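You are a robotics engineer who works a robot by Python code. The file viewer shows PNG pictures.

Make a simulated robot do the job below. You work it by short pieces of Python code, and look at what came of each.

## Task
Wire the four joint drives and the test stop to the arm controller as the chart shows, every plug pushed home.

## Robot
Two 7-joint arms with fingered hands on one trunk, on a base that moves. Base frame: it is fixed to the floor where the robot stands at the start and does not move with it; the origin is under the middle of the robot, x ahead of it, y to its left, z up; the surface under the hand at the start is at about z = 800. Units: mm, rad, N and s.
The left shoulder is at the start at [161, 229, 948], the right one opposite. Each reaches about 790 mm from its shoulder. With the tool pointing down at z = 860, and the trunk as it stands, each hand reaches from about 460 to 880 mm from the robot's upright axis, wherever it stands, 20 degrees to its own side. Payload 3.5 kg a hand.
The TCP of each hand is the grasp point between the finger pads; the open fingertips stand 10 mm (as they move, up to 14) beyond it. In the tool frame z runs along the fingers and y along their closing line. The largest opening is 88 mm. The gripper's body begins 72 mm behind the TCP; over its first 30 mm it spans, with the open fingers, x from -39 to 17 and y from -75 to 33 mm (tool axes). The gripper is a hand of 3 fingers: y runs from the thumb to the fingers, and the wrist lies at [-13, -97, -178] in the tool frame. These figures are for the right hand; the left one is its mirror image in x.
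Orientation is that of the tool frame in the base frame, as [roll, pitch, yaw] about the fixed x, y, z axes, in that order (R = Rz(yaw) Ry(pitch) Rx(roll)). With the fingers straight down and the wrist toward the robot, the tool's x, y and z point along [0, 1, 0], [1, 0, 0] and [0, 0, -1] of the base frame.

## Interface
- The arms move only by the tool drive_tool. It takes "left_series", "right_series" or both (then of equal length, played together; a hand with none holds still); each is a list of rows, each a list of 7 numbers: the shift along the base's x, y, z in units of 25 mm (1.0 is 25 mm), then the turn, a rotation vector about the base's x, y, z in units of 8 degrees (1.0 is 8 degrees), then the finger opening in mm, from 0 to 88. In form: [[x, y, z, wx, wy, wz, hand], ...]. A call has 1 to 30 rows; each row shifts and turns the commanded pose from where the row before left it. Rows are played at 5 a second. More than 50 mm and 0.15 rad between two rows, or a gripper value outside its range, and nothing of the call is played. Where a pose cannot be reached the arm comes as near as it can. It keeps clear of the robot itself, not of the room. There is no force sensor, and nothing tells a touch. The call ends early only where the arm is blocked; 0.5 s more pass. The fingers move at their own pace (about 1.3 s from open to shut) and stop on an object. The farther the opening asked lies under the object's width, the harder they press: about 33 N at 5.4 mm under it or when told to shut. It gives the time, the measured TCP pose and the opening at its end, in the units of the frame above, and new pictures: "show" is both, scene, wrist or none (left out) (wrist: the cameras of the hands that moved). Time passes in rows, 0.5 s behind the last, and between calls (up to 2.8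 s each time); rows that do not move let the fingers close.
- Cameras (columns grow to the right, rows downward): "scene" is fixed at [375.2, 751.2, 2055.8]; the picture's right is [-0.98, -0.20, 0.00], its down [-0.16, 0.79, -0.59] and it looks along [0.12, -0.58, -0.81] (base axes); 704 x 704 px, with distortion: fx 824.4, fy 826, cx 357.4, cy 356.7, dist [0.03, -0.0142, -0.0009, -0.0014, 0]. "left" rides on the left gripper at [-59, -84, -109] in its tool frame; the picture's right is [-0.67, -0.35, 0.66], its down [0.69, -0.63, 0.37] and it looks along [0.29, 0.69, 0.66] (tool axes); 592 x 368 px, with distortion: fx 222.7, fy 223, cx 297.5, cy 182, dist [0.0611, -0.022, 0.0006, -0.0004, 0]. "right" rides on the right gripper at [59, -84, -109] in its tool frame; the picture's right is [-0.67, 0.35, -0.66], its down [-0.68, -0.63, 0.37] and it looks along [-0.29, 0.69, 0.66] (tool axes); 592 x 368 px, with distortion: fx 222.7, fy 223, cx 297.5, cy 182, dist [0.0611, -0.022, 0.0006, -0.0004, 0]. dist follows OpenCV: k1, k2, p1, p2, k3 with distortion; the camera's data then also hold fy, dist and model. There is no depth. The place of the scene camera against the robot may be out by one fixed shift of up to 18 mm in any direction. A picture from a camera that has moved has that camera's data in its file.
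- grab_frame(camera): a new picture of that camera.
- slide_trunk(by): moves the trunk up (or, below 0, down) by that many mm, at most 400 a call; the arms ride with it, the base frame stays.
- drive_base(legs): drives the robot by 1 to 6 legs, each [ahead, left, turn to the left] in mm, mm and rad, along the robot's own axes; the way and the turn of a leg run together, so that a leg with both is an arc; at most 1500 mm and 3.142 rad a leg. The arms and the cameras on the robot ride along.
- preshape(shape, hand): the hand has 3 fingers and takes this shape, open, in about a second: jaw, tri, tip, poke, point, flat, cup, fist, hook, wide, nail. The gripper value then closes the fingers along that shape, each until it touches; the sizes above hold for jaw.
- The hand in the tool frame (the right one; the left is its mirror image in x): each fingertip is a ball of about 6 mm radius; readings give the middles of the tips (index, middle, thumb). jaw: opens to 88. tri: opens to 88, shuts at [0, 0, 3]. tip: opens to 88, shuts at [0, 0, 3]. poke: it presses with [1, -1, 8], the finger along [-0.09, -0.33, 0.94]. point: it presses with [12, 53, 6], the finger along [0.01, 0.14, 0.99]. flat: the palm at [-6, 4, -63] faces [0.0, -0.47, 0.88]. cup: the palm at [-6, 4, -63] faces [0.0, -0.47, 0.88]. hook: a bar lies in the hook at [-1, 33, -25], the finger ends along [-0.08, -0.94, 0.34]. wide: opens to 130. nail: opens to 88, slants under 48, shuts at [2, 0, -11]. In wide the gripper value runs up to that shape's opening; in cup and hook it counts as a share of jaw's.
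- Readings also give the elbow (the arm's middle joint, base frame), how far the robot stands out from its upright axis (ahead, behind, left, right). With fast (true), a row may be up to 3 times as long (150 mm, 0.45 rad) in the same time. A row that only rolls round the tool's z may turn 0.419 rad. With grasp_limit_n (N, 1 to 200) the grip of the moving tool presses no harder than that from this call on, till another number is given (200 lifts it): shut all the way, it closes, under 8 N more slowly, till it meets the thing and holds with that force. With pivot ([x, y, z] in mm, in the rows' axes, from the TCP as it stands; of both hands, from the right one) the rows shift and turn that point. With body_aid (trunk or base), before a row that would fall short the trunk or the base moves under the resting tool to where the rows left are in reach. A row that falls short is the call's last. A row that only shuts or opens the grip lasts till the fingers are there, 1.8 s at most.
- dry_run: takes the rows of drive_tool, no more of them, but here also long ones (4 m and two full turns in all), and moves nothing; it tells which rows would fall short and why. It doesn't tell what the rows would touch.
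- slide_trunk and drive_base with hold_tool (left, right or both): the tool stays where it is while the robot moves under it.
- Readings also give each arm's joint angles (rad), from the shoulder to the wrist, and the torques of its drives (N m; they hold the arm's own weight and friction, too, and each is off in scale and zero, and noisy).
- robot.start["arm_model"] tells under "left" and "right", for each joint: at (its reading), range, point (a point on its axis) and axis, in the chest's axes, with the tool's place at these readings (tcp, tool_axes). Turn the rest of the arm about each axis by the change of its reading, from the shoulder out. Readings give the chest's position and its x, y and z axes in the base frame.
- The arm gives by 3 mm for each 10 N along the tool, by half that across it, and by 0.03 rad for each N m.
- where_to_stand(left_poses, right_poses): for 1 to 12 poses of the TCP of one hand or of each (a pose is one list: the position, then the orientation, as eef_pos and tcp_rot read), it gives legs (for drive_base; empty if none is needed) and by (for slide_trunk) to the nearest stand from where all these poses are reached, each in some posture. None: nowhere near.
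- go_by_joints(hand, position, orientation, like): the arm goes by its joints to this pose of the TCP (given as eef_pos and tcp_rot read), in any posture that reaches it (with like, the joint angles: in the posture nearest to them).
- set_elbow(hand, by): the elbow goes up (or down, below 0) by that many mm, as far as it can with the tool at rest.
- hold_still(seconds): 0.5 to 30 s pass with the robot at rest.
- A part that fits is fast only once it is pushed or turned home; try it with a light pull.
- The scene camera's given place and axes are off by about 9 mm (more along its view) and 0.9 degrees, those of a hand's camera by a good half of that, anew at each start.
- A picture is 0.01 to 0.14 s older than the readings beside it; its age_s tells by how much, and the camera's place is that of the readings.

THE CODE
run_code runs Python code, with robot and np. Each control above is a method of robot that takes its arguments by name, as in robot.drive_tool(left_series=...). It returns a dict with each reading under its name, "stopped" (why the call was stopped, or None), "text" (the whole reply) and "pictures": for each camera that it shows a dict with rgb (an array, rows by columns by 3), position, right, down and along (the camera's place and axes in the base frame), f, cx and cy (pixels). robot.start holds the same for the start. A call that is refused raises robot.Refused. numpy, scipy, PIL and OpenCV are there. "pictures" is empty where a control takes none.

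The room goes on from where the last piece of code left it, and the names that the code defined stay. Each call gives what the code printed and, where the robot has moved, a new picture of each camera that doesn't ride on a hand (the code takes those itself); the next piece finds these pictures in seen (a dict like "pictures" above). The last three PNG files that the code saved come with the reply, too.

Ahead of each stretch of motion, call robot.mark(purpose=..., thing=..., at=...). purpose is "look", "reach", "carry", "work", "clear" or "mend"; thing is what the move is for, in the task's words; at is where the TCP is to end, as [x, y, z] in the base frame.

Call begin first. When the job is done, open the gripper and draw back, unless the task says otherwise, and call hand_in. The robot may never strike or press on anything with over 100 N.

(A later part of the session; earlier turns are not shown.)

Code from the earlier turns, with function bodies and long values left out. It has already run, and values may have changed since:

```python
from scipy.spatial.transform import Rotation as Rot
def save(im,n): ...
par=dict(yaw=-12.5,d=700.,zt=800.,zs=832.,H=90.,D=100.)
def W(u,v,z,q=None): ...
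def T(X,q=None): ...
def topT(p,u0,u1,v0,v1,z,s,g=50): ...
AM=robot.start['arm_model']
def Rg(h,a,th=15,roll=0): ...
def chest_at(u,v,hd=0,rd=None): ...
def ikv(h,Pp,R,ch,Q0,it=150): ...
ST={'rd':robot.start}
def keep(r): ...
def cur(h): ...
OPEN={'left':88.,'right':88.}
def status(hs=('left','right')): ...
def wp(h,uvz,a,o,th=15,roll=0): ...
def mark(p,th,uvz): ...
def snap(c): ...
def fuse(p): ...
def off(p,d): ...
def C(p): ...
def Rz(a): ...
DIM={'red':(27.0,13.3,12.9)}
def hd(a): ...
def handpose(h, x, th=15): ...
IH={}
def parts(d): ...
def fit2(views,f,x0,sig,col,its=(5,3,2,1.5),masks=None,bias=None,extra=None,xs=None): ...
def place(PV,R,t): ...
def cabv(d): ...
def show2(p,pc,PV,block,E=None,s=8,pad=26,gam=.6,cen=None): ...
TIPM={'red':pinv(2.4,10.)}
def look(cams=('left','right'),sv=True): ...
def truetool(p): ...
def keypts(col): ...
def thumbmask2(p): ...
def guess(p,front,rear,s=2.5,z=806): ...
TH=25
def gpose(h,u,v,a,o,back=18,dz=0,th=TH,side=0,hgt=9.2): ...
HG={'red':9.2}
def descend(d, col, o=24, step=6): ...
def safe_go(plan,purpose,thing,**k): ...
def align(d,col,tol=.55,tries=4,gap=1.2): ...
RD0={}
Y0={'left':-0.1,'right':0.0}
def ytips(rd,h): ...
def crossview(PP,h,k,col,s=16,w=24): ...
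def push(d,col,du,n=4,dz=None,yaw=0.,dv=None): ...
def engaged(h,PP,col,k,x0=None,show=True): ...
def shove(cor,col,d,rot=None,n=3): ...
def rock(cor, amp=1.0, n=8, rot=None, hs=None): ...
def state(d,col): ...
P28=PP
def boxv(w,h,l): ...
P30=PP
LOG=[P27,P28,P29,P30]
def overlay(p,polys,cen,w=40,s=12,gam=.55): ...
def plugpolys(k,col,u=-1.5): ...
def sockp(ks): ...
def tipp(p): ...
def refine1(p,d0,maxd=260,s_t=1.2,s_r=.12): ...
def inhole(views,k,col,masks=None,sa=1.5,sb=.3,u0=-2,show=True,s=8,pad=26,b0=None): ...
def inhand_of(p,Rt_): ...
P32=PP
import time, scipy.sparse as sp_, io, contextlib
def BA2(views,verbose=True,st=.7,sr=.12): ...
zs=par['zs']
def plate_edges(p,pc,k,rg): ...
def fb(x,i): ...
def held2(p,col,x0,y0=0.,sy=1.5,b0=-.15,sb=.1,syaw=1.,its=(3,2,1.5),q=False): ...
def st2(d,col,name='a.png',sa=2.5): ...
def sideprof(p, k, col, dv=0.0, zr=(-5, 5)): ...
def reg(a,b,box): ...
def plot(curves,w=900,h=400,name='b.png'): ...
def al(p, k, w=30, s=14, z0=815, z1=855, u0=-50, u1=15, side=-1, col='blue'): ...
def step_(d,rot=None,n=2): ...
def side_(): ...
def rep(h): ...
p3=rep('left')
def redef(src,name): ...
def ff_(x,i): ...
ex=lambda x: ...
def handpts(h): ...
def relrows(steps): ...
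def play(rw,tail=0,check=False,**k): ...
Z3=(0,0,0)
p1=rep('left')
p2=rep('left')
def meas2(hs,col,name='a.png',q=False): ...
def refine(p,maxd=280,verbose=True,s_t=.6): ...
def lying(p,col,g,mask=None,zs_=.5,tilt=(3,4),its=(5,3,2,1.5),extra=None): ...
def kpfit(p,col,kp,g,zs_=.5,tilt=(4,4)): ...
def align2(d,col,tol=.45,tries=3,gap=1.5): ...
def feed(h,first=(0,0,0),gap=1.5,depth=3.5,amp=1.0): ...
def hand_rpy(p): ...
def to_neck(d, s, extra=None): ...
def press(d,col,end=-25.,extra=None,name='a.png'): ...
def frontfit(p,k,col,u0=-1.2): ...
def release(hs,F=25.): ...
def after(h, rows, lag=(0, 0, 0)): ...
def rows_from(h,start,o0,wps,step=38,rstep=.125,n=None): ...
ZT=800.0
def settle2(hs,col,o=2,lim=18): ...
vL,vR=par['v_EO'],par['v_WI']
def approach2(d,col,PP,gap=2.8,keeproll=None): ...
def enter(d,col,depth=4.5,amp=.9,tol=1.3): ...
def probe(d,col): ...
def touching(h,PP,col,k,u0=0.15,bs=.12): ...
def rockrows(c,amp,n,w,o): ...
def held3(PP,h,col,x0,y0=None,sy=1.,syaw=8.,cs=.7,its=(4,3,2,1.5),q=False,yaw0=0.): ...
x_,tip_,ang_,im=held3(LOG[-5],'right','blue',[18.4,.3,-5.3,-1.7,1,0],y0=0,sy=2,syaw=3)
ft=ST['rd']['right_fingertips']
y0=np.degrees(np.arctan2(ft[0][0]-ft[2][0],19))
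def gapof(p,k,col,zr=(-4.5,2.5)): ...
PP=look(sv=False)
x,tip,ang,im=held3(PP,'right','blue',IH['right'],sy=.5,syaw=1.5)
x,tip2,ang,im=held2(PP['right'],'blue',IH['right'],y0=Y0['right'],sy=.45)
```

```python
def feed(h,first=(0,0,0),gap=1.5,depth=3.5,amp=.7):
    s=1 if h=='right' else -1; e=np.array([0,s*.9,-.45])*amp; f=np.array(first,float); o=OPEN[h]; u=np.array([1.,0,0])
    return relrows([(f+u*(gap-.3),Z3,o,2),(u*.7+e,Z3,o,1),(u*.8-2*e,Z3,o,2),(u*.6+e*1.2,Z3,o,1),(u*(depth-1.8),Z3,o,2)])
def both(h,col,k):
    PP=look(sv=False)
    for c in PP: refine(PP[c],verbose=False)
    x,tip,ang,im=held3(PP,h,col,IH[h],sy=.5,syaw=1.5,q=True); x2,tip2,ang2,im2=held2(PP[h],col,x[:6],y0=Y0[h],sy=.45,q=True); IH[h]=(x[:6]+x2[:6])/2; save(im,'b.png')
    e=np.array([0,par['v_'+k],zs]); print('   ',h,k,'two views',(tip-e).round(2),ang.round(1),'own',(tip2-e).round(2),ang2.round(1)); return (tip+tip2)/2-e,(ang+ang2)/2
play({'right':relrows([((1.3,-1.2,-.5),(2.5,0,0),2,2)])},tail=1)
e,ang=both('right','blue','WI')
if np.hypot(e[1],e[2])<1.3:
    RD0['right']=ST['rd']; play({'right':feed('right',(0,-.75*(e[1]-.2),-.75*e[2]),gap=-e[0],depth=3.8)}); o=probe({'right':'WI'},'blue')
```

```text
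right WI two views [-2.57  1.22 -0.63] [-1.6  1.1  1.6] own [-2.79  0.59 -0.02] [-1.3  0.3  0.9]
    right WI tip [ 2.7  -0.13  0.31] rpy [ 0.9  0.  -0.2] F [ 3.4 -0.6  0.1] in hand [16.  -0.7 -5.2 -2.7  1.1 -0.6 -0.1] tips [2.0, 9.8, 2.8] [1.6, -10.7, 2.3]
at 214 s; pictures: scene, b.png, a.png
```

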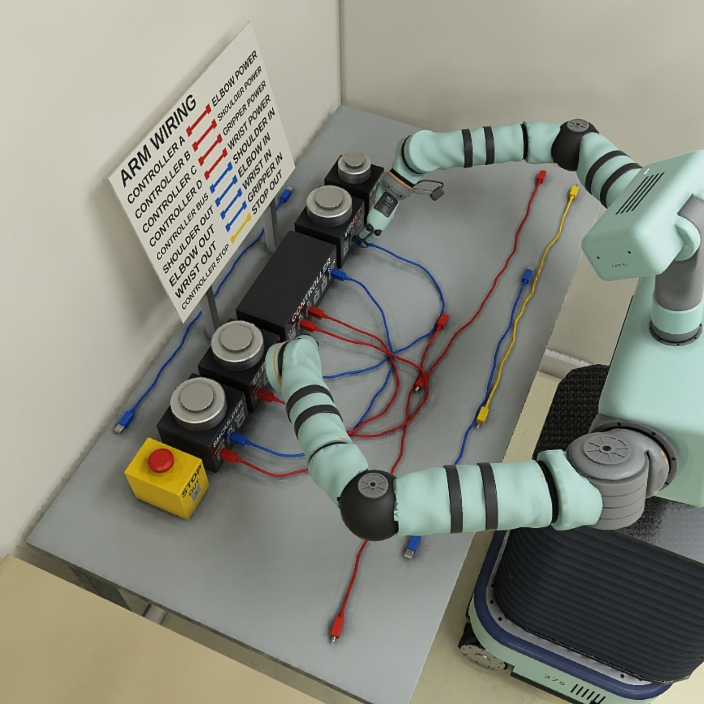

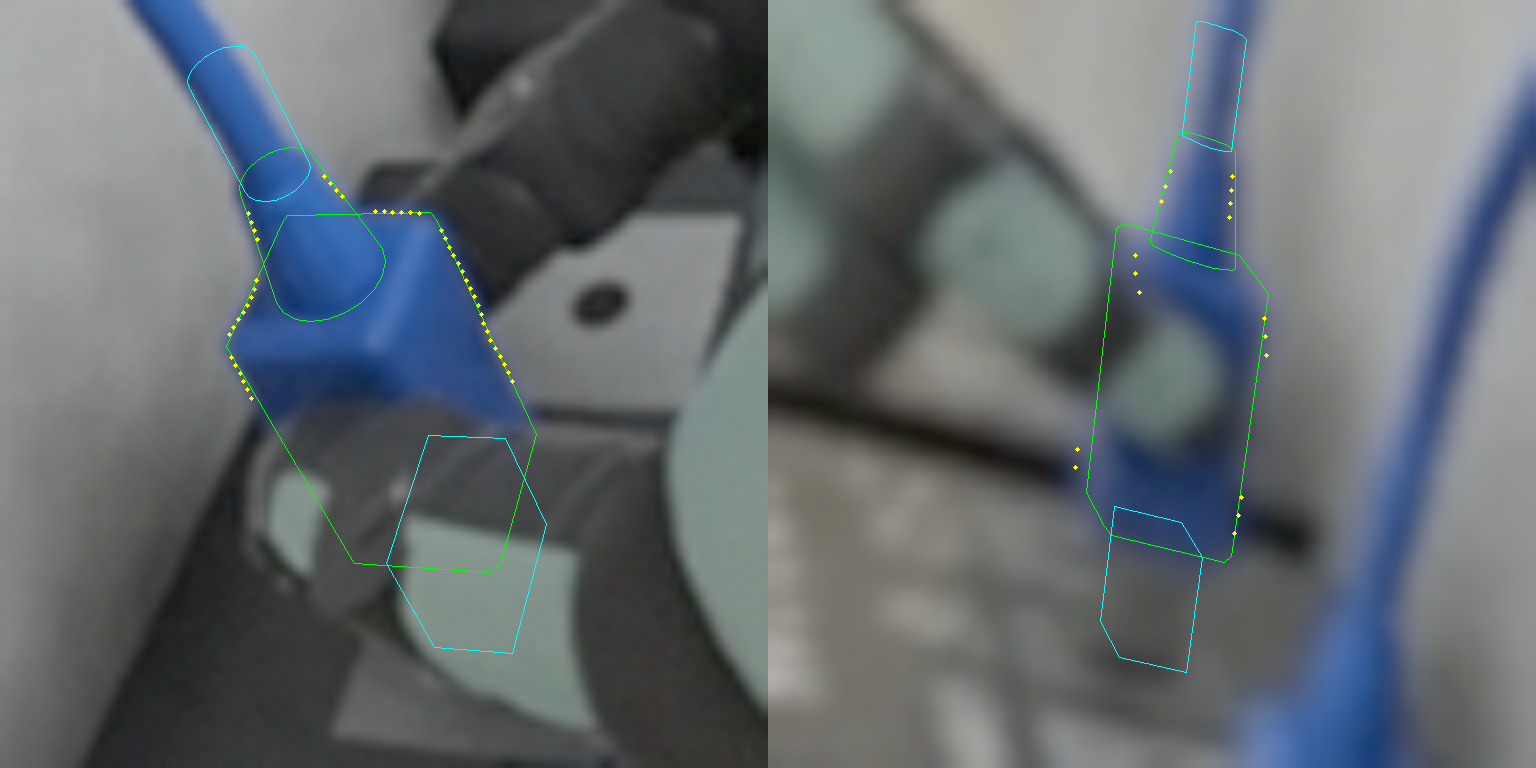

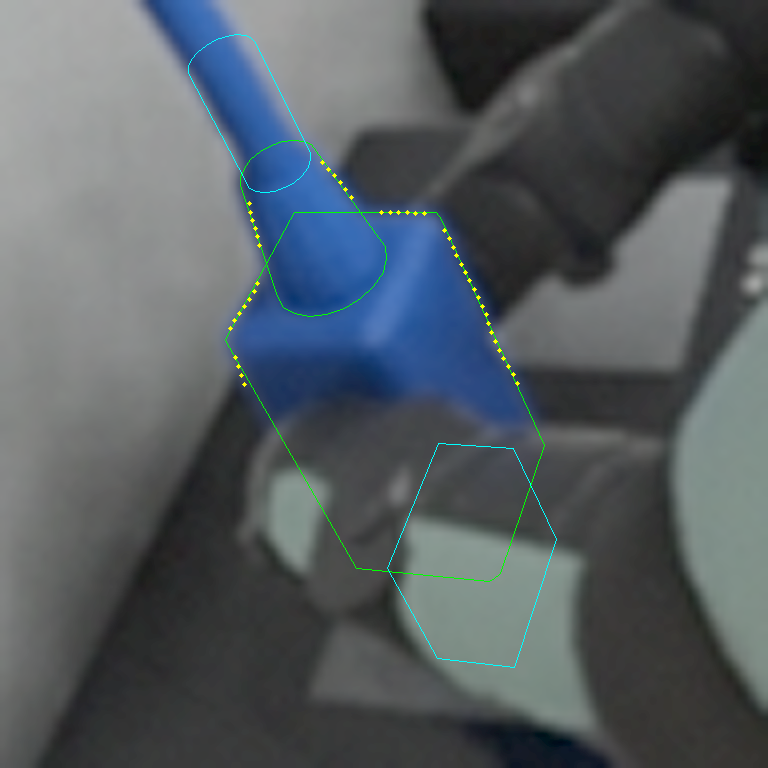

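```python
play({'right':rockrows((10.5,.2,-.8),.8,8,(0,0,1.5),2),'left':rockrows((3,1.5,-.5),.5,4,Z3,3)},grasp_limit_n=18)
p=rep('left'); print('EO gap',gapof(p,'EO','blue')); frontfit(p,'EO','blue')
s=st2({'right':'WI'},'blue')
mark('work','press blue plug home in WRIST IN',(-33,vR,zs+2.5))
if s['right'][0][0]>-7:
    to_neck({'right':'WI'},s,extra=release(['left'])); o=press({'right':'WI'},'blue',end=-26.5); print('WI gap',gapof(LOG[-1]['right'],'WI','blue'))
```

```text
F [24.5  1.2 -3. ] tcp [-31.1  80.1 839.1] [-1.3, 5.4, 4.1] [-4.2, -9.9, 3.5] 2.0
EO gap -0.93
EO in hole: face u -0.96 +-0.77 vz [ 0.17 -0.21] rpy [-0.1 -0.7 -0.7] bias [-0.04] res 0.41 [15]
WI in hole: face u -4.58 +-0.69 vz [0.03 0.16] rpy [ 0.3  2.  -0.5] bias [0.04] res 0.18 [47]
     right F [12.5 -1.7  0.5] tcp [ -18.4 -255.2  840.8] in hand [13.7 -1.  -5.6 -3.1  3.  -2.4] y -0.4 tips [2.0, 9.8, 2.8] [3.6, -9.5, 2.0]
    right at [ -41.  -255.5  838.1] off [ 0.   0.  -0.8]
   F [23.3 -4.2 -1.1] tcp [ -33.3 -254.2  838.3] [0.5, 4.9, 2.6] [3.2, -10.4, 2.0] 3.6
WI in hole: face u -0.80 +-0.82 vz [-0.28 -0.33] rpy [-0.2 -0.2  0.2] bias [-0.03] res 0.43 [6]
WI gap -0.75
at 222 s; pictures: scene, a.png
```

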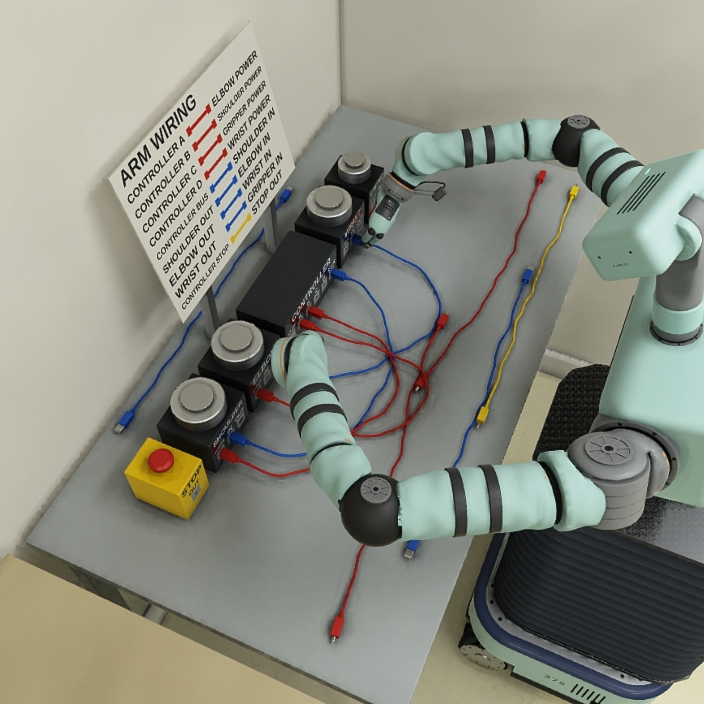

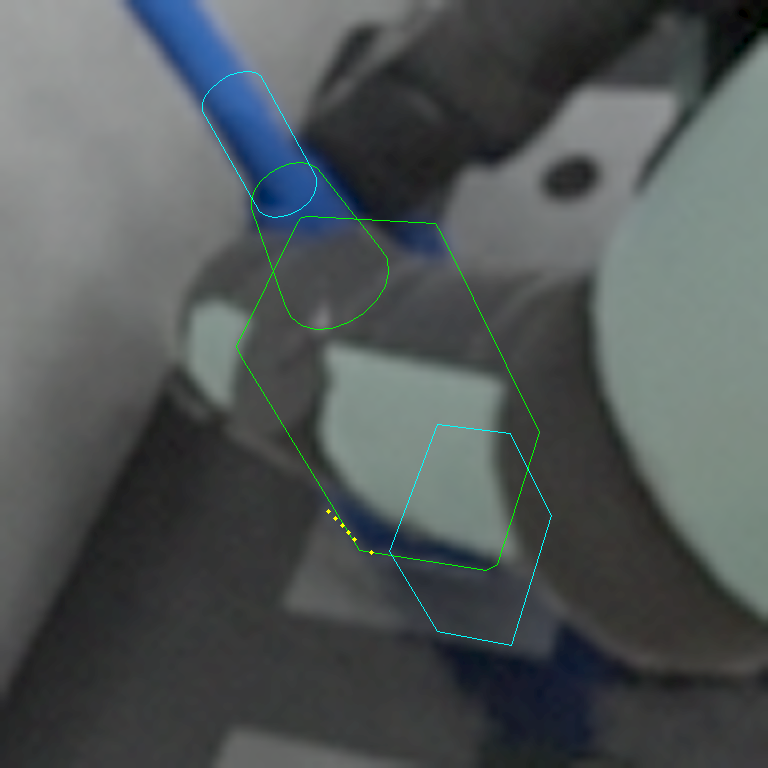

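```python
sc=fuse(snap('scene')); save(topT(C(sc),-450,240,-700,560,803,1.25),'top.png'); save(topT(C(sc),-330,-130,-260,120,804,4,g=20),'b.png'); status(); print(ST['rd']['text'][-420:])
```

```text
left T [-41.7  82.8 862.8] open 25.4 elbow [-315.  374. 1070.] q [ 1.59  0.99 -1.35  1.51  2.01 -0.79 -0.77]
right T [ -33.3 -252.1  837.9] open 3.6 elbow [-358. -462. 1039.] q [ 1.35  1.14 -1.12  1.36  2.29 -0.99 -1.18]
orques: [22.85, 10.96, 11.03, -5.53, -2.14, 2.73, -0.54]
right_elbow: [206.4, -525.3, 1038.7]
right joints allow a turn about the tool's z of: [0.524, -3.316]
trunk travel left (down, up): [-150.0, 305.0]
robot x, y, heading: [-1.4, -20.4, -0.237]
stands out: [657.0, 260.0, 465.0, 506.0]
chest position: [39.8, -30.4, 1068.0]
chest axes: [[0.9429, -0.2281, -0.2425], [0.2351, 0.972, -0.0003], [0.2358, -0.0567, 0.9701]]
at 222 s; pictures: top.png, b.png
```

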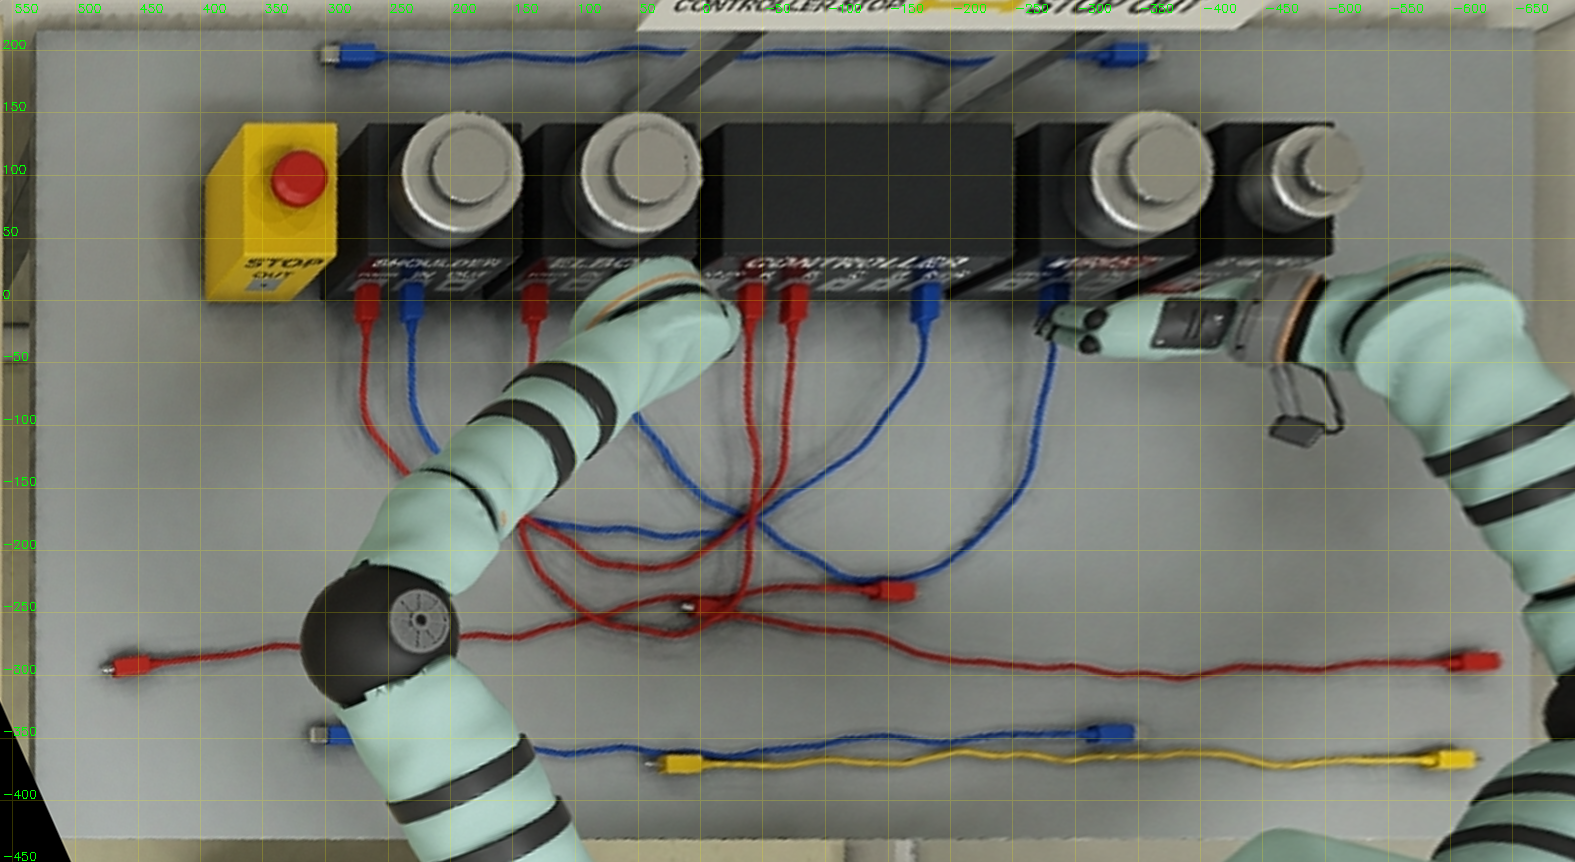

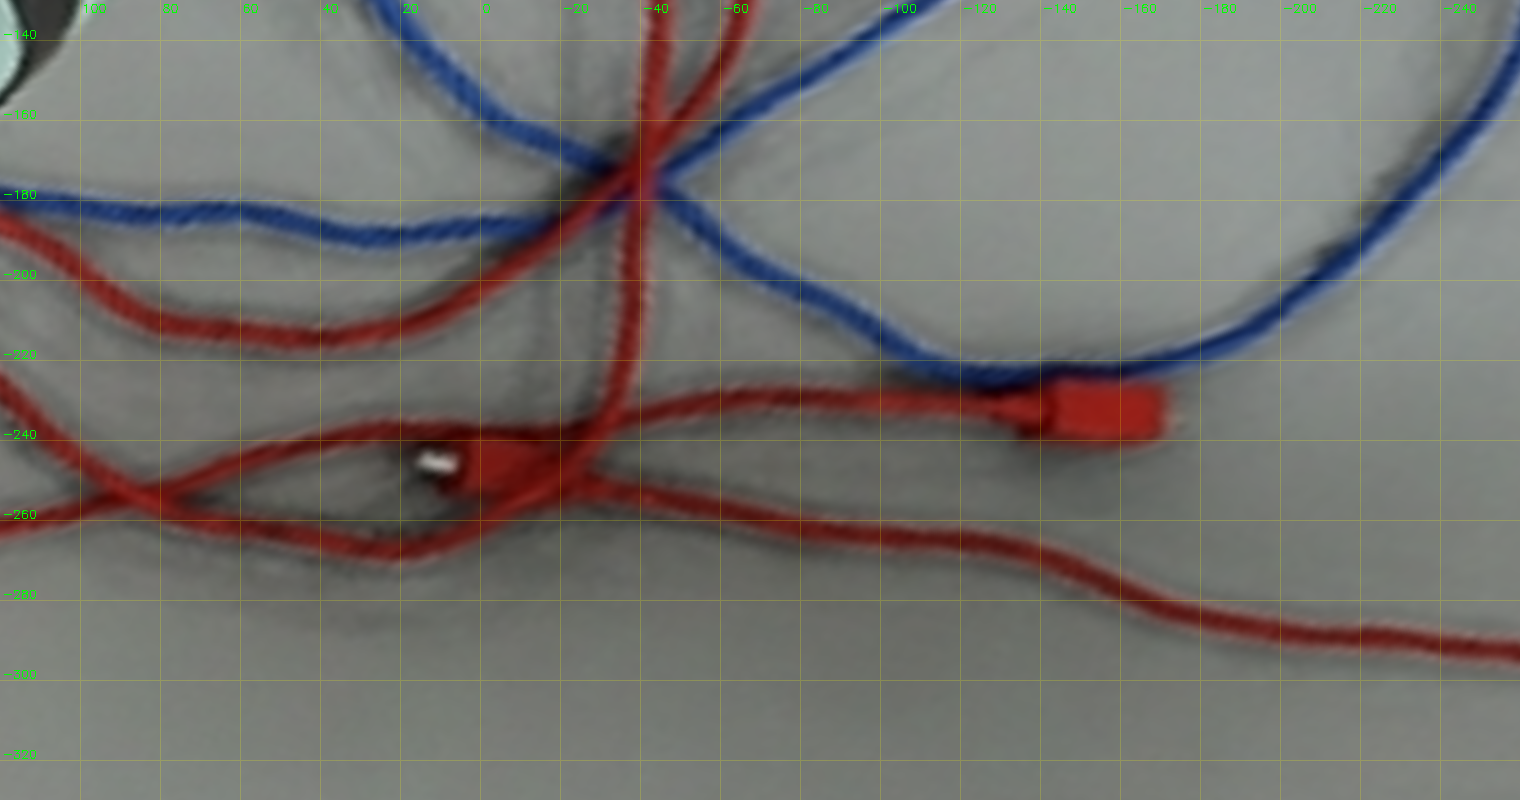

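```python
print({h:np.round(AM[h]['range'],2).tolist() for h in AM}); RDN=ST['rd']
def best(h,uvz,a,ch,th=25,n=120,seed=0):
    rg=np.array(AM[h]['range']); r_=np.random.RandomState(seed); Q0=np.c_[r_.uniform(.6,2.2,n),r_.uniform(.3,1.8,n),r_.uniform(-1.8,-.5,n),r_.uniform(.8,2.3,n),r_.uniform(.6,2.6,n),r_.uniform(-2,-.4,n),r_.uniform(-1.5,2,n)]
    out=ikv(h,np.tile(W(*uvz),(n,1)),np.tile(Rg(h,hd(a),th),(n,1,1)),ch,Q0); return out
o=best('right',(-232,-152,811),-90,chest_at(-678,-20,0,RDN)); print([np.shape(x) for x in o])
```

```text
{'left': [[-1.15, 2.97], [-0.4, 2.57], [-2.57, 2.57], [0.03, 2.51], [-2.86, 2.86], [-2.86, 2.86], [-3.0, 3.0]], 'right': [[-1.15, 2.97], [-0.4, 2.57], [-2.57, 2.57], [0.03, 2.51], [-2.86, 2.86], [-2.86, 2.86], [-3.0, 3.0]]}
[(120, 7), (120,), (120, 7, 3), (120,)]
at 222 s; pictures: none, as the robot has not moved
```

```python
def marg(h,uvz,a,ch,th=25,n=40):
    Q,e,pts,m=best(h,uvz,a,ch,th,n); el=np.array([T(x) for x in pts[:,3]])
    ok=(e<1)&(Q[:,5]<0)&(Q[:,1]>0)&(Q[:,0]>.3)&(Q[:,2]<0)&(Q[:,4]>0)&(el[:,2]>900)
    if not ok.any(): return None
    i=np.argmax(np.where(ok,m,-1)); return m[i],Q[i],el[i]
POS={'R3R':('right',(-232,-152,811),-90),'R3L':('left',(-293,450,811),92),'R4R':('right',(-290,-612,811),-90),'R4L':('left',(-265,-100,811),80),
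 'B4L':('left',(-350,280,811),90),'B4R':('right',(-347,-318,811),-90),'YL':('left',(-372,12,811),90),'YR':('right',(-369,-595,811),-90),
 'C l':('left',(-15,-87,839),0),'D l':('left',(-15,-121,839),0),'WP r':('right',(-15,-221,839),0),'GP r':('right',(-15,-358,839),0),'GI r':('right',(-15,-393,839),0),'WO l':('left',(-15,-290,839),0),
 'SO l':('left',(-15,212,839),0),'EI r':('right',(-15,116,839),0),'STOP l':('left',(-15,361,839),0),'CS r':('right',(-15,15,839),0)}
t0=time.time()
ST_=[(-678,-20),(-720,-20),(-780,-20),(-850,-20),(-700,-150),(-780,-150),(-850,-150),(-700,120)]
print(' '*8,ST_)
for k,(h,uvz,a) in POS.items():
    print('%-7s'%k,'  '.join((lambda o:'      -     ' if o is None else '%.2f(%4.0f) '%(o[0],o[2][1]))(marg(h,uvz,a,chest_at(u,v,0,RDN))) for u,v in ST_))
print(time.time()-t0)
```

```text
[(-678, -20), (-720, -20), (-780, -20), (-850, -20), (-700, -150), (-780, -150), (-850, -150), (-700, 120)]
R3R     0.30(-337)   0.44(-348)   0.66(-364)   0.97(-338)   0.58(-336)   0.78(-359)   0.70(-337)   0.22(-340) 
R3L     0.15( 494)   0.27( 509)   0.47( 516)   0.75( 461)   0.51( 372)   0.78( 385)   1.10( 365)         -     
R4R     0.46(-537)   0.57(-544)   0.79(-554)   1.09(-534)   0.21(-672)   0.48(-681)   0.74(-647)   0.48(-408) 
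R4L     0.52(  98)   0.57( 119)   0.58( 129)   0.53( 115)   0.40(  94)   0.65( 139)   0.93( 126)         -     
B4L           -             -       0.07( 422)   0.34( 438)         -       0.21( 387)   0.46( 343)         -     
B4R           -             -       0.08(-463)   0.35(-476)         -       0.19(-503)   0.43(-533)         -     
YL            -       0.23(  72)   0.35( 154)   0.60( 198)         -       0.13( 163)   0.35( 209)         -     
YR      0.28(-515)   0.36(-521)   0.50(-536)   0.73(-552)         -       0.18(-677)   0.42(-681)   0.41(-400) 
C l     0.83( 216)   0.49( 154)         -             -       1.03( 167)         -             -             -     
D l     0.71( 180)         -             -             -       0.98( 146)         -             -             -     
WP r    1.08(-388)   0.90(-377)         -             -       1.03(-469)         -             -       0.75(-282) 
GP r    0.92(-423)   0.50(-391)         -             -       1.05(-510)         -             -             -     
GI r    0.82(-435)         -             -             -       1.01(-521)         -             -             -     
WO l          -             -             -             -             -             -             -             -     
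SO l    1.04( 359)   0.86( 346)         -             -       0.66( 251)         -             -       1.05( 450) 
EI r    0.57(-176)         -             -             -             -             -             -       0.95(-158) 
STOP l  0.80( 398)         -             -             -             -             -             -       1.01( 485) 
CS r    0.93(-286)   0.66(-234)         -             -             -             -             -       1.05(-214) 
63.130210876464844
at 222 s; pictures: none, as the robot has not moved
```

```python
r0=release(['right'])['right']; st=after('right',r0,(7,0,0))
R_=np.r_[r0,rows_from('right',st,24,[wp('right',(-130,-215,880),hd(-45),24,TH),gpose('right',-233,-166,-90,24,back=18,dz=32,hgt=11.5)])]
L=rows_from('left',cur('left'),24,[wp('left',(-150,270,900),hd(42),24,TH),gpose('left',-295,468,94,24,back=18,dz=32,hgt=11.5)])
n=max(len(L),len(R_)); print(len(L),len(R_))
R_=np.r_[r0,rows_from('right',st,24,[wp('right',(-130,-215,880),hd(-45),24,TH),gpose('right',-233,-166,-90,24,back=18,dz=32,hgt=11.5)],n=n-4)]
L=rows_from('left',cur('left'),24,[wp('left',(-150,270,900),hd(42),24,TH),gpose('left',-295,468,94,24,back=18,dz=32,hgt=11.5)],n=len(R_))
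mark('reach','third red cable, both plugs',(-294,450,843))
r=play({'left':L,'right':R_},check=True,grasp_limit_n=12)
if r: status(); PP=look()
```

```text
15 19
left T [-292.1  449.5  840.4] open 25.5 elbow [-593.  502. 1173.] q [ 1.34  2.11 -1.63  2.44  0.83 -1.09  1.44]
right T [-233.6 -148.9  842.2] open 25.1 elbow [-289. -349. 1118.] q [ 1.85  0.81 -1.67  2.27  1.75 -2.23  2.54]
at 227 s; pictures: scene, left.png, right.png
```

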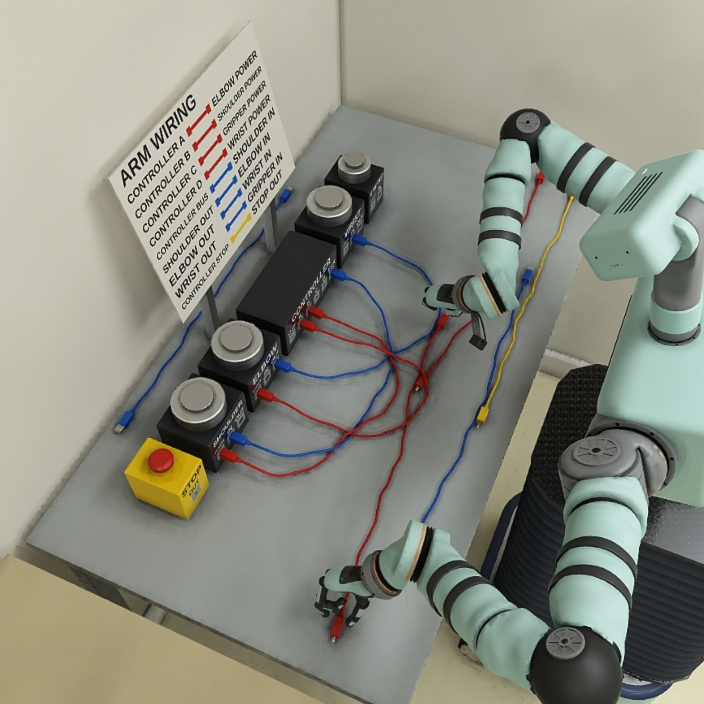

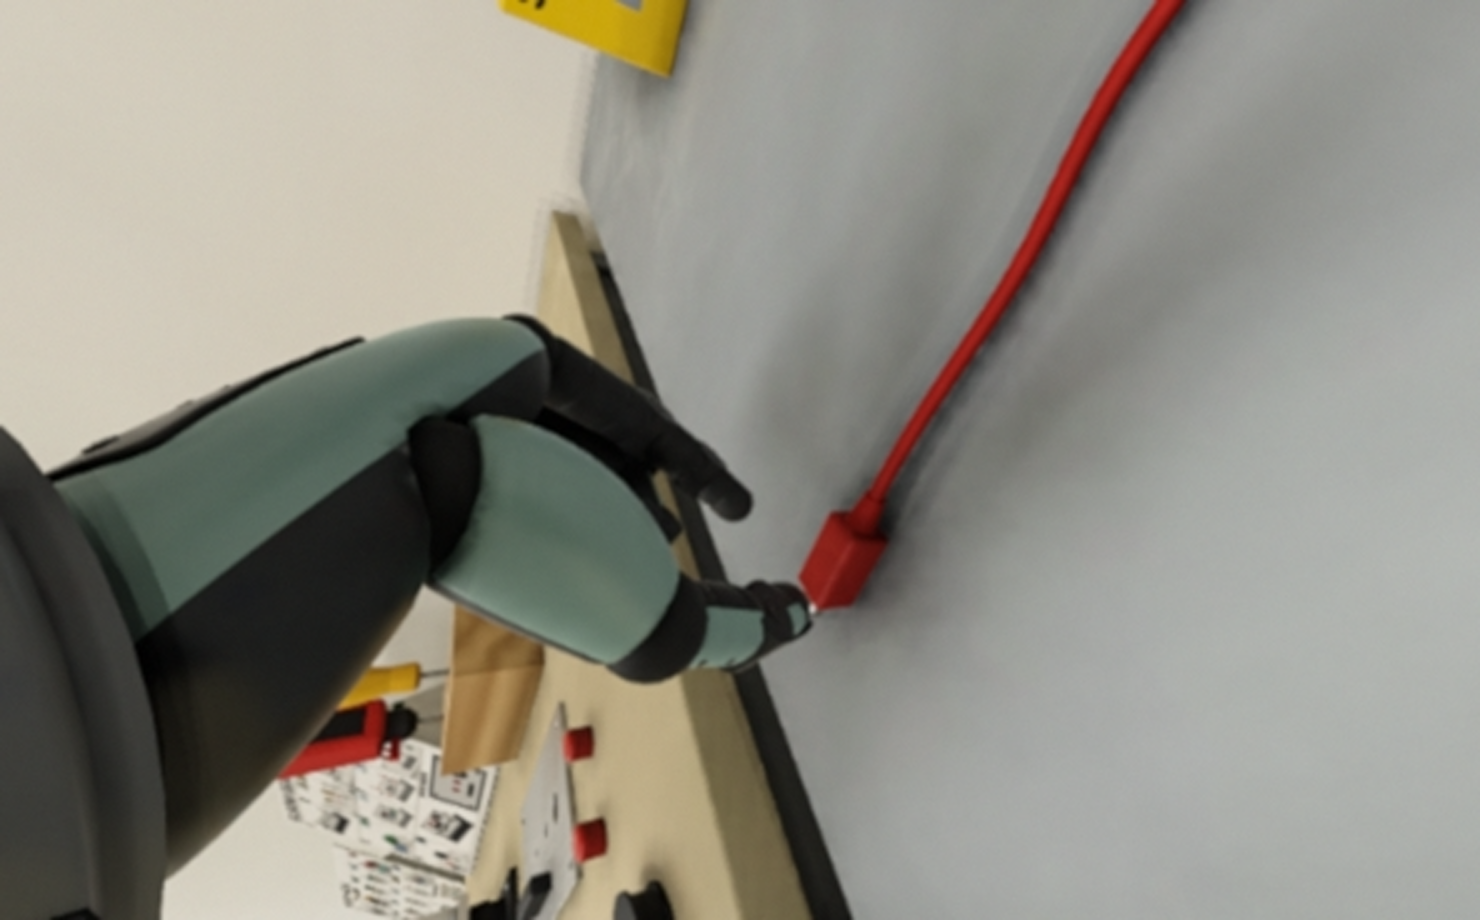

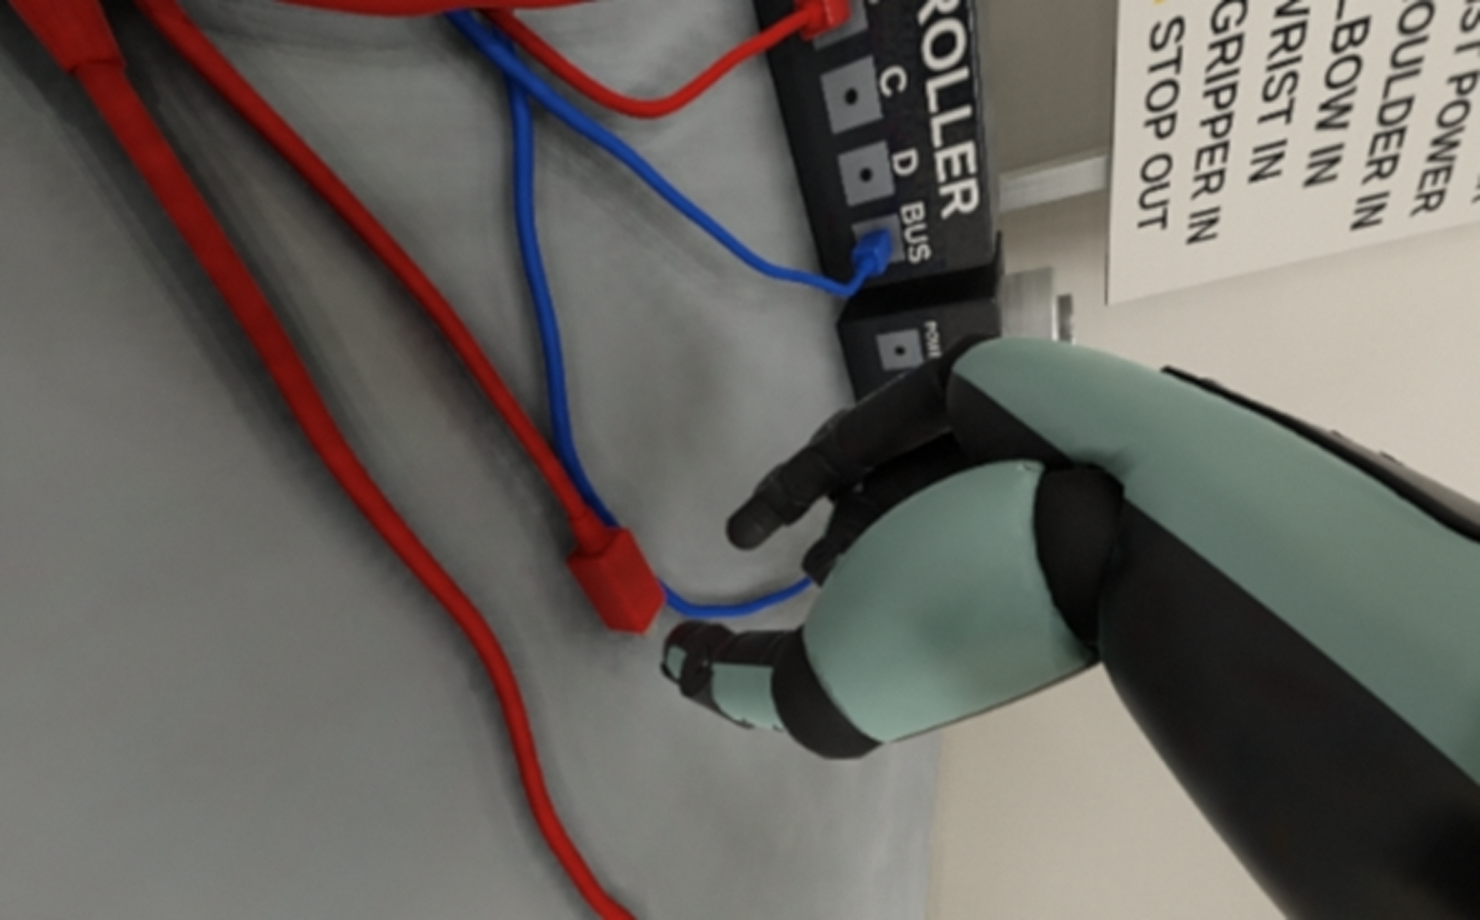

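```python
for h in PP: refine(PP[h],maxd=330)
LOG.append(PP)
gl=guess(PP['left'],(822,590),(858,528),z=807); gr=guess(PP['right'],(641,613),(598,550),z=807); print(np.round([gl,gr],1))
vw=[PP['left'],PP['right'],P30['left'],P32['left'],P28['right'],P28['right']]
def fr(x,i):
    d=x[6:12]
    if i<2: R=Rz(x[3*i+2]+par['yaw']); t=W(x[3*i],x[3*i+1],ZT+.2+x[12]+d[2]/2)
    else:
        j,k={2:(0,'SP'),3:(0,'SP'),4:(1,'B'),5:(2,'A')}[i]; y=x[15+6*j:21+6*j]; R=Rz(par['yaw'])@Rot.from_euler('xyz',y[3:6],degrees=True).as_matrix(); t=W(0,par['v_'+k]+y[1],zs+y[2])+R[:,0]*y[0]
    return C(vw[i]),place(parts(d),R,t),place([cabv(d),TIPM['red']],R,t)
x0=np.r_[gl,gr,DIM['red'],0,-.1,-.1,[-1.2,0,0,5,-2,0],[-2,0,0,0,-1,0],[-1.5,0,0,0,0,0]]
x,E,e,sd=fit2(vw,fr,x0,[5,5,10]*2+[2,2,2,2,1,.5,.4,.1,.1]+[3,.3,.3,5,2,2]*3,'red',its=(6,4,3,2,1.5),bias=lambda x,i:x[13 if vw[i]['cam']=='left' else 14])
print(x.round(2),sd[6:15].round(2),e); XR=x
save(np.hstack([show2(vw[i],*fr(x,i),E[i]) for i in (0,1)]),'a.png')
```

```text
left no plates
right refined [-0.69  0.22  0.07] [-0.06  0.04  0.02] n 165 / 167 ['B', 'BUS', 'C', 'D'] res 0.14 [127, 127, 127, 127, 127]
[[-295.4  468.3   95.6]
 [-234.4 -166.1  -90.5]]
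[-294.41  470.67   97.22 -234.3  -166.59  -94.27   27.41   13.56   13.45   10.43    4.38    2.86   -1.6    -0.11   -0.14   -1.46    0.27    0.09    7.07   -2.34   -0.61   -2.29   -0.11    0.04
   -3.64   -2.67   -0.54   -1.54   -0.01    0.14   -2.15    1.88   -2.86] [0.15 0.1  0.11 1.74 0.17 0.26 0.28 0.08 0.06] 0.22482015787832677
at 227 s; pictures: a.png
```

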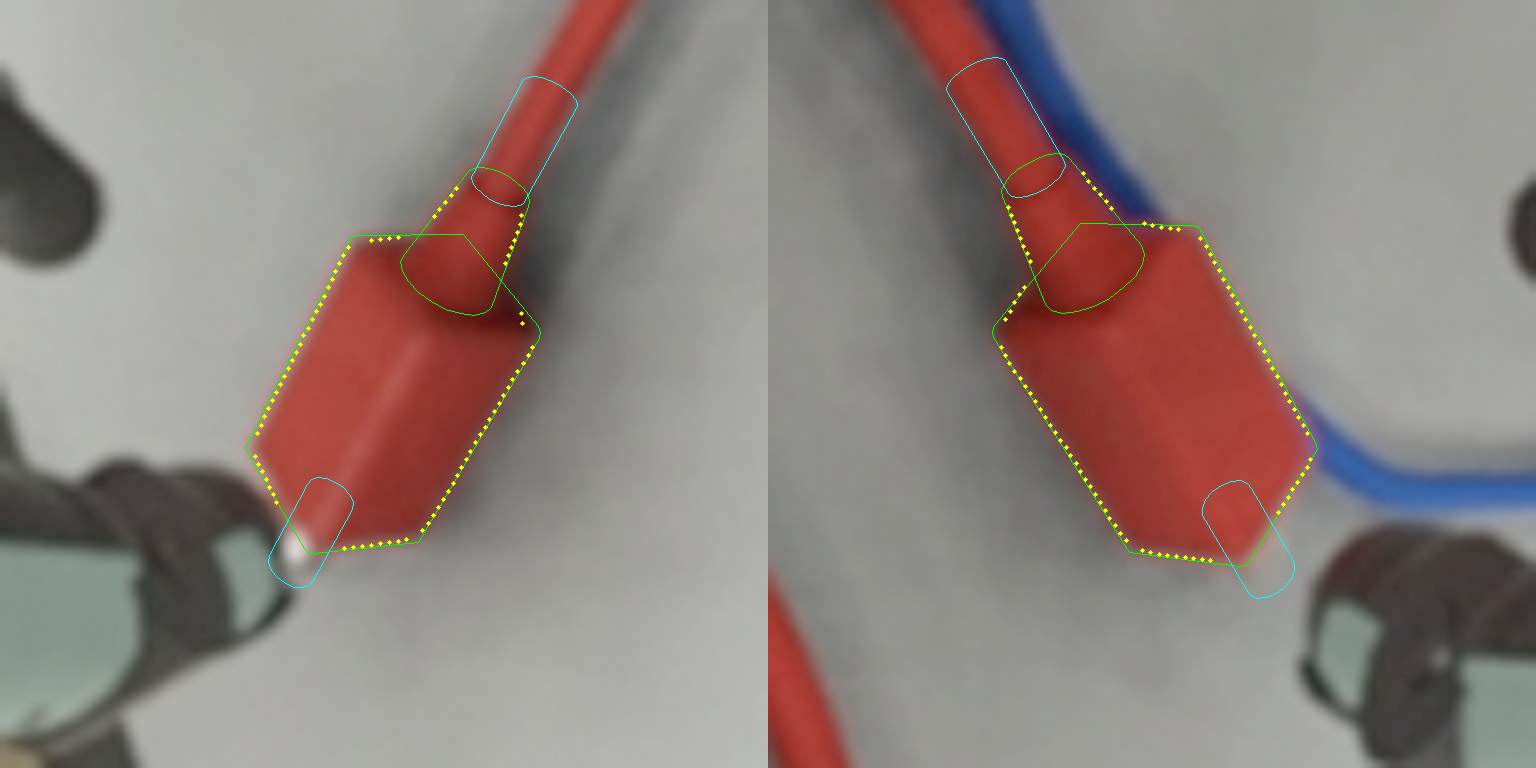

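```python
DIM['red']=(27.25,13.45,13.3,10.4,4.35,2.85)
xl,_=lying(PP['left'],'red',XR[0:3],zs_=.25,tilt=(1,1)); xr,_=lying(PP['right'],'red',XR[3:6],zs_=.25,tilt=(1,1))
HG['red']=11.9
descend({'left':(PP['left'],xl),'right':(PP['right'],xr)},'red',step=7)
r=settle2(('left','right'),'red',lim=12)
if r:
    PP=look(sv=False); ims=[]
    for h in PP:
        x,tip,ang,im=held2(PP[h],'red',IH[h],y0=Y0[h],sy=.5,syaw=2); IH[h]=x[:6]; ims.append(im)
    save(np.hstack(ims),'b.png')
```

```text
red lying [-295.08  469.44   96.29   -0.37    0.07    1.07] sd [0.18 0.3  0.62 0.21 0.93 0.68] res 0.21 81 max u -292.7
red lying [-234.96 -165.57  -94.13   -0.35    0.48    0.17] sd [0.16 0.27 0.51 0.21 0.85 0.65] res 0.16 90 max u -232.6
left T [-294.4  451.4  813.3] open 25.5 elbow [-573.  504. 1164.] q [ 1.3   2.04 -1.67  2.42  0.74 -1.14  1.59]
right T [-232.8 -149.7  811. ] open 25.1 elbow [-284. -339. 1096.] q [ 1.8   0.75 -1.72  2.21  1.71 -2.22  2.62]
  err left [-1.4  0.5  0.6] [-0.2 -0.  -0. ]
  err right [ 0.7 -2.  -0.4] [-0.4  0.3 -0.2]
left held [17.95 -0.54 -6.65  0.28  0.82  0.67 -0.    0.    0.   -0.24 -0.25] sd [0.65 0.49 0.42 1.92 0.77 0.93] res 0.15 [57] | tip [-297.33  478.79  806.51] rpy [ 0.3  1.1 97. ]
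   off [-0.5 -0.5 -1.7] rpy in hand [0.3 0.8 0.7] tcp z 813.4
right held [17.32 -0.73 -4.17 -0.82  0.37 -0.6   0.    0.    0.   -0.2  -0.25] sd [0.61 0.43 0.41 1.36 0.61 0.68] res 0.14 [72] | tip [-235.98 -175.3   807.17] rpy [ -1.   -0.1 -94.9]
   off [-1.2 -0.7  0.7] rpy in hand [-0.8  0.4 -0.6] tcp z 811.2
left 10.0 [[0.3, 9.8, 2.7], [6.8, -2.8, -44.6], [0.6, -11.0, 1.8]]
right 10.2 [[0.7, 9.0, 3.2], [-7.5, -3.4, -45.0], [0.0, -12.0, 1.5]]
left held [19.32 -0.39 -5.42  0.4   0.86 -0.24 -0.14] sd [0.55 0.74 0.63 2.7  1.54 1.72 0.09] res 0.13 32 | tip [-296.71  479.35  807.47] rpy [ 0.3  1.1 96.1]
right held [18.24  0.39 -3.88 -3.96 -0.26  1.91 -0.16] sd [0.54 0.68 0.64 1.57 1.57 1.56 0.09] res 0.16 47 | tip [-234.32 -177.11  808.15] rpy [ -4.   -0.7 -92.2]
at 230 s; pictures: scene, a.png, b.png
```

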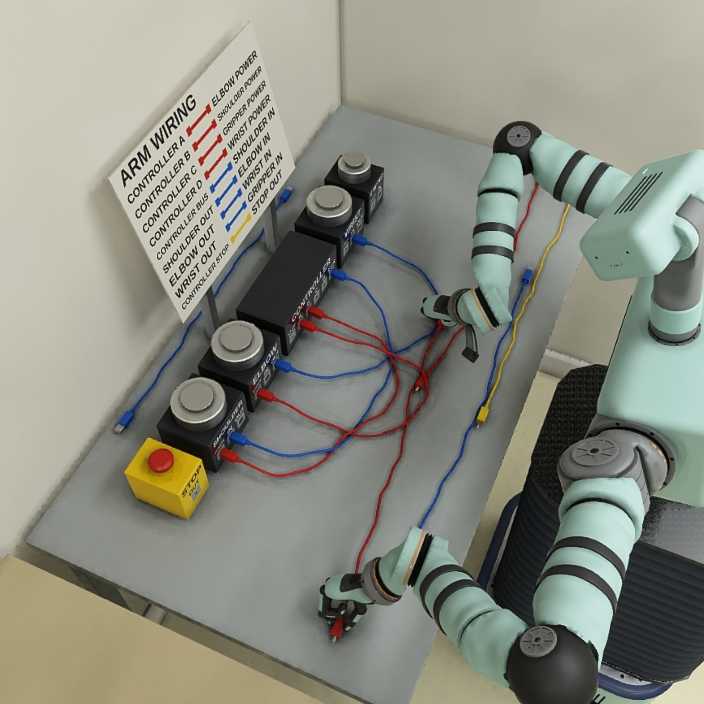

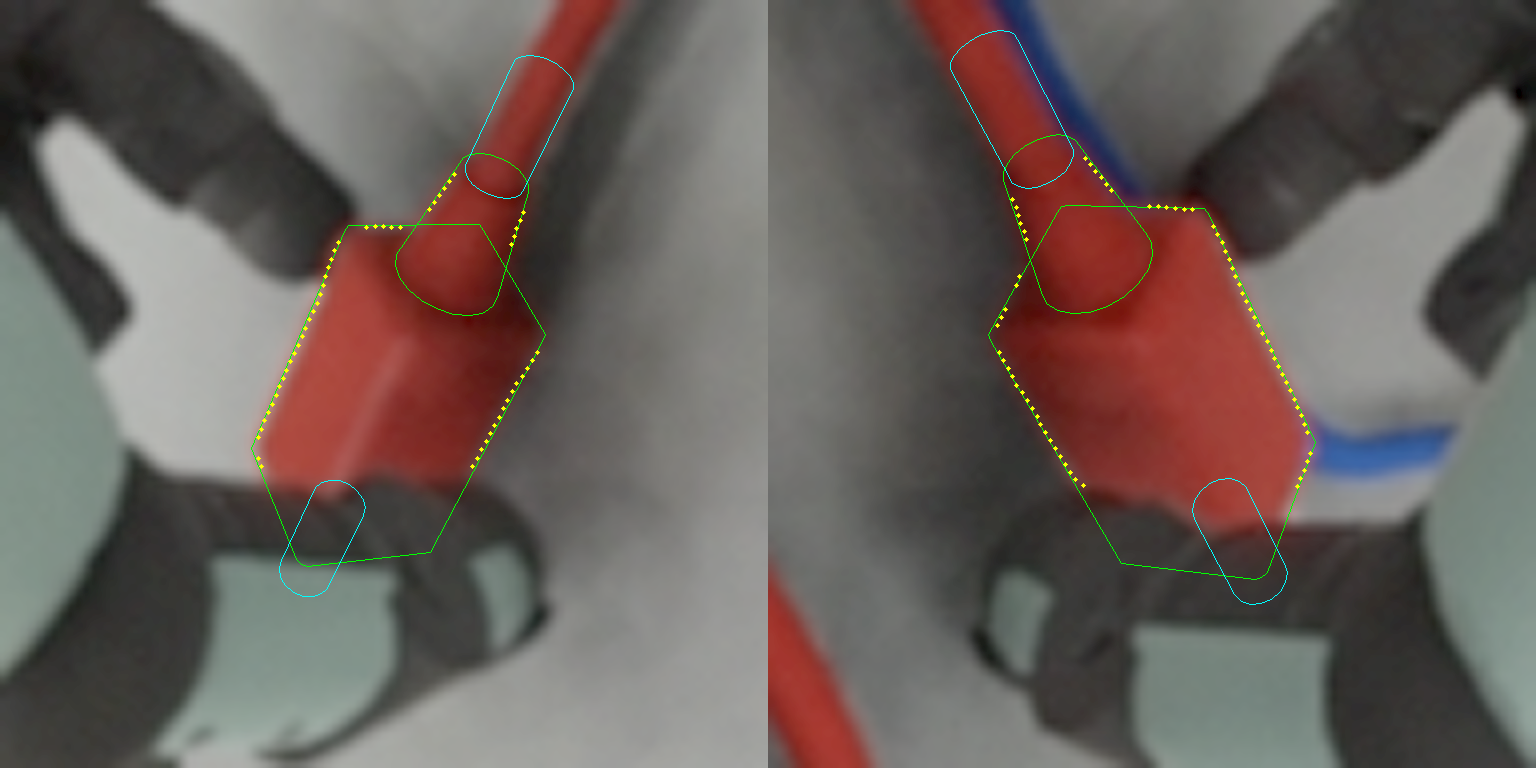

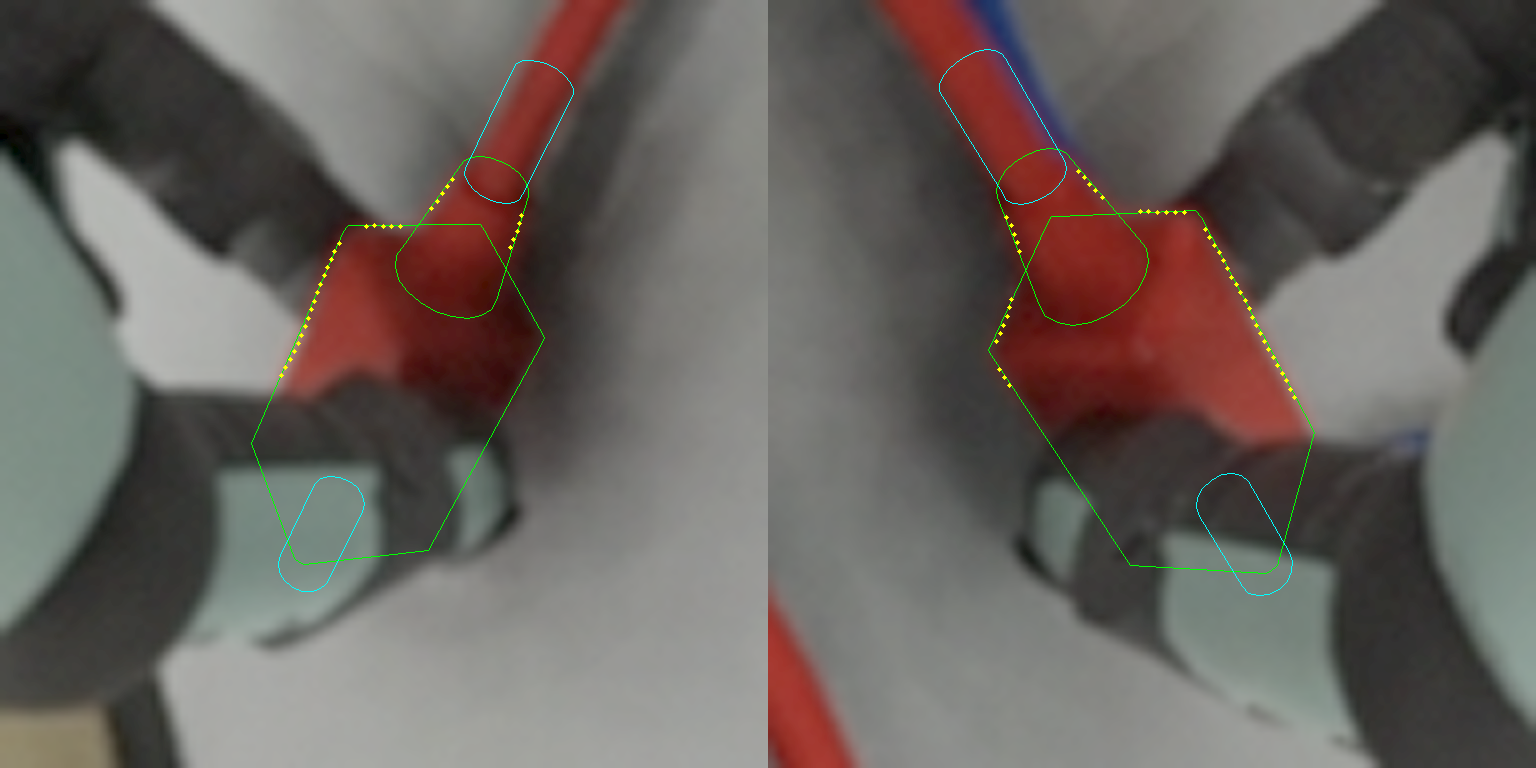

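```python
plan={'left':[wp('left',(-291,449,835),hd(96),2,TH),wp('left',(-278,446,893),hd(93),2,TH)],'right':[wp('right',(-234,-149,835),hd(-94),2,TH),wp('right',(-238,-151,895),hd(-92),2,TH)]}
r=safe_go(plan,'carry','third red cable, out from under the A loop',step=18)
if r:
    r=keep(robot.drive_base(legs=[[-95,-110,0]])); print(r['text'][:80]); status(); print(r['robot x, y, heading'],T(np.r_[r['robot x, y, heading'][:2],0]))
    PP=look(sv=False); ims=[]
    for h in PP:
        x,tip,ang,im=held2(PP[h],'red',IH[h],y0=Y0[h],sy=.5,syaw=2); IH[h]=x[:6]; ims.append(im)
    save(np.hstack(ims),'b.png')
```

```text
left T [-277.5  445.1  892. ] open 10.0 elbow [-608.  498. 1176.] q [ 1.49  2.16 -1.55  2.44  1.12 -1.15  1.24]
right T [-240.2 -151.1  893.4] open 10.0 elbow [-300. -353. 1158.] q [ 1.98  0.87 -1.62  2.31  1.92 -2.23  2.54]
  err left [ 0.5 -0.9 -1. ] [ 0.  -0.1  0. ]
  err right [-2.2 -0.1 -1.6] [ 0.3  0.  -0.1]
clock: 233.5
left_eef_pos: [379.1, 252.7, 891.9]
left_tcp_rot: [-3.141, -0.437, 
left T [-372.   334.4  891.9] open 10.0 elbow [-701.  386. 1174.] q [ 1.49  2.16 -1.55  2.44  1.12 -1.15  1.24]
right T [-335.9 -262.3  893.5] open 10.0 elbow [-395. -466. 1161.] q [ 1.98  0.87 -1.62  2.31  1.92 -2.23  2.54]
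[-123.4, -105.4, -0.237] [-776.77 -131.35    0.  ]
left held [19.79 -0.66 -5.12  1.77 -0.28 -0.77 -0.18] sd [0.5  0.74 0.64 1.8  1.52 1.68 0.08] res 0.21 43 | tip [-373.44  364.23  886.03] rpy [ 1.8 -0.2 92.3]
right held [18.24  0.67 -3.4  -5.77 -2.64  2.24 -0.19] sd [0.53 0.68 0.67 1.56 1.63 1.54 0.09] res 0.16 48 | tip [-335.74 -290.4   890.89] rpy [ -5.8  -2.5 -89.9]
at 234 s; pictures: scene, b.png
```

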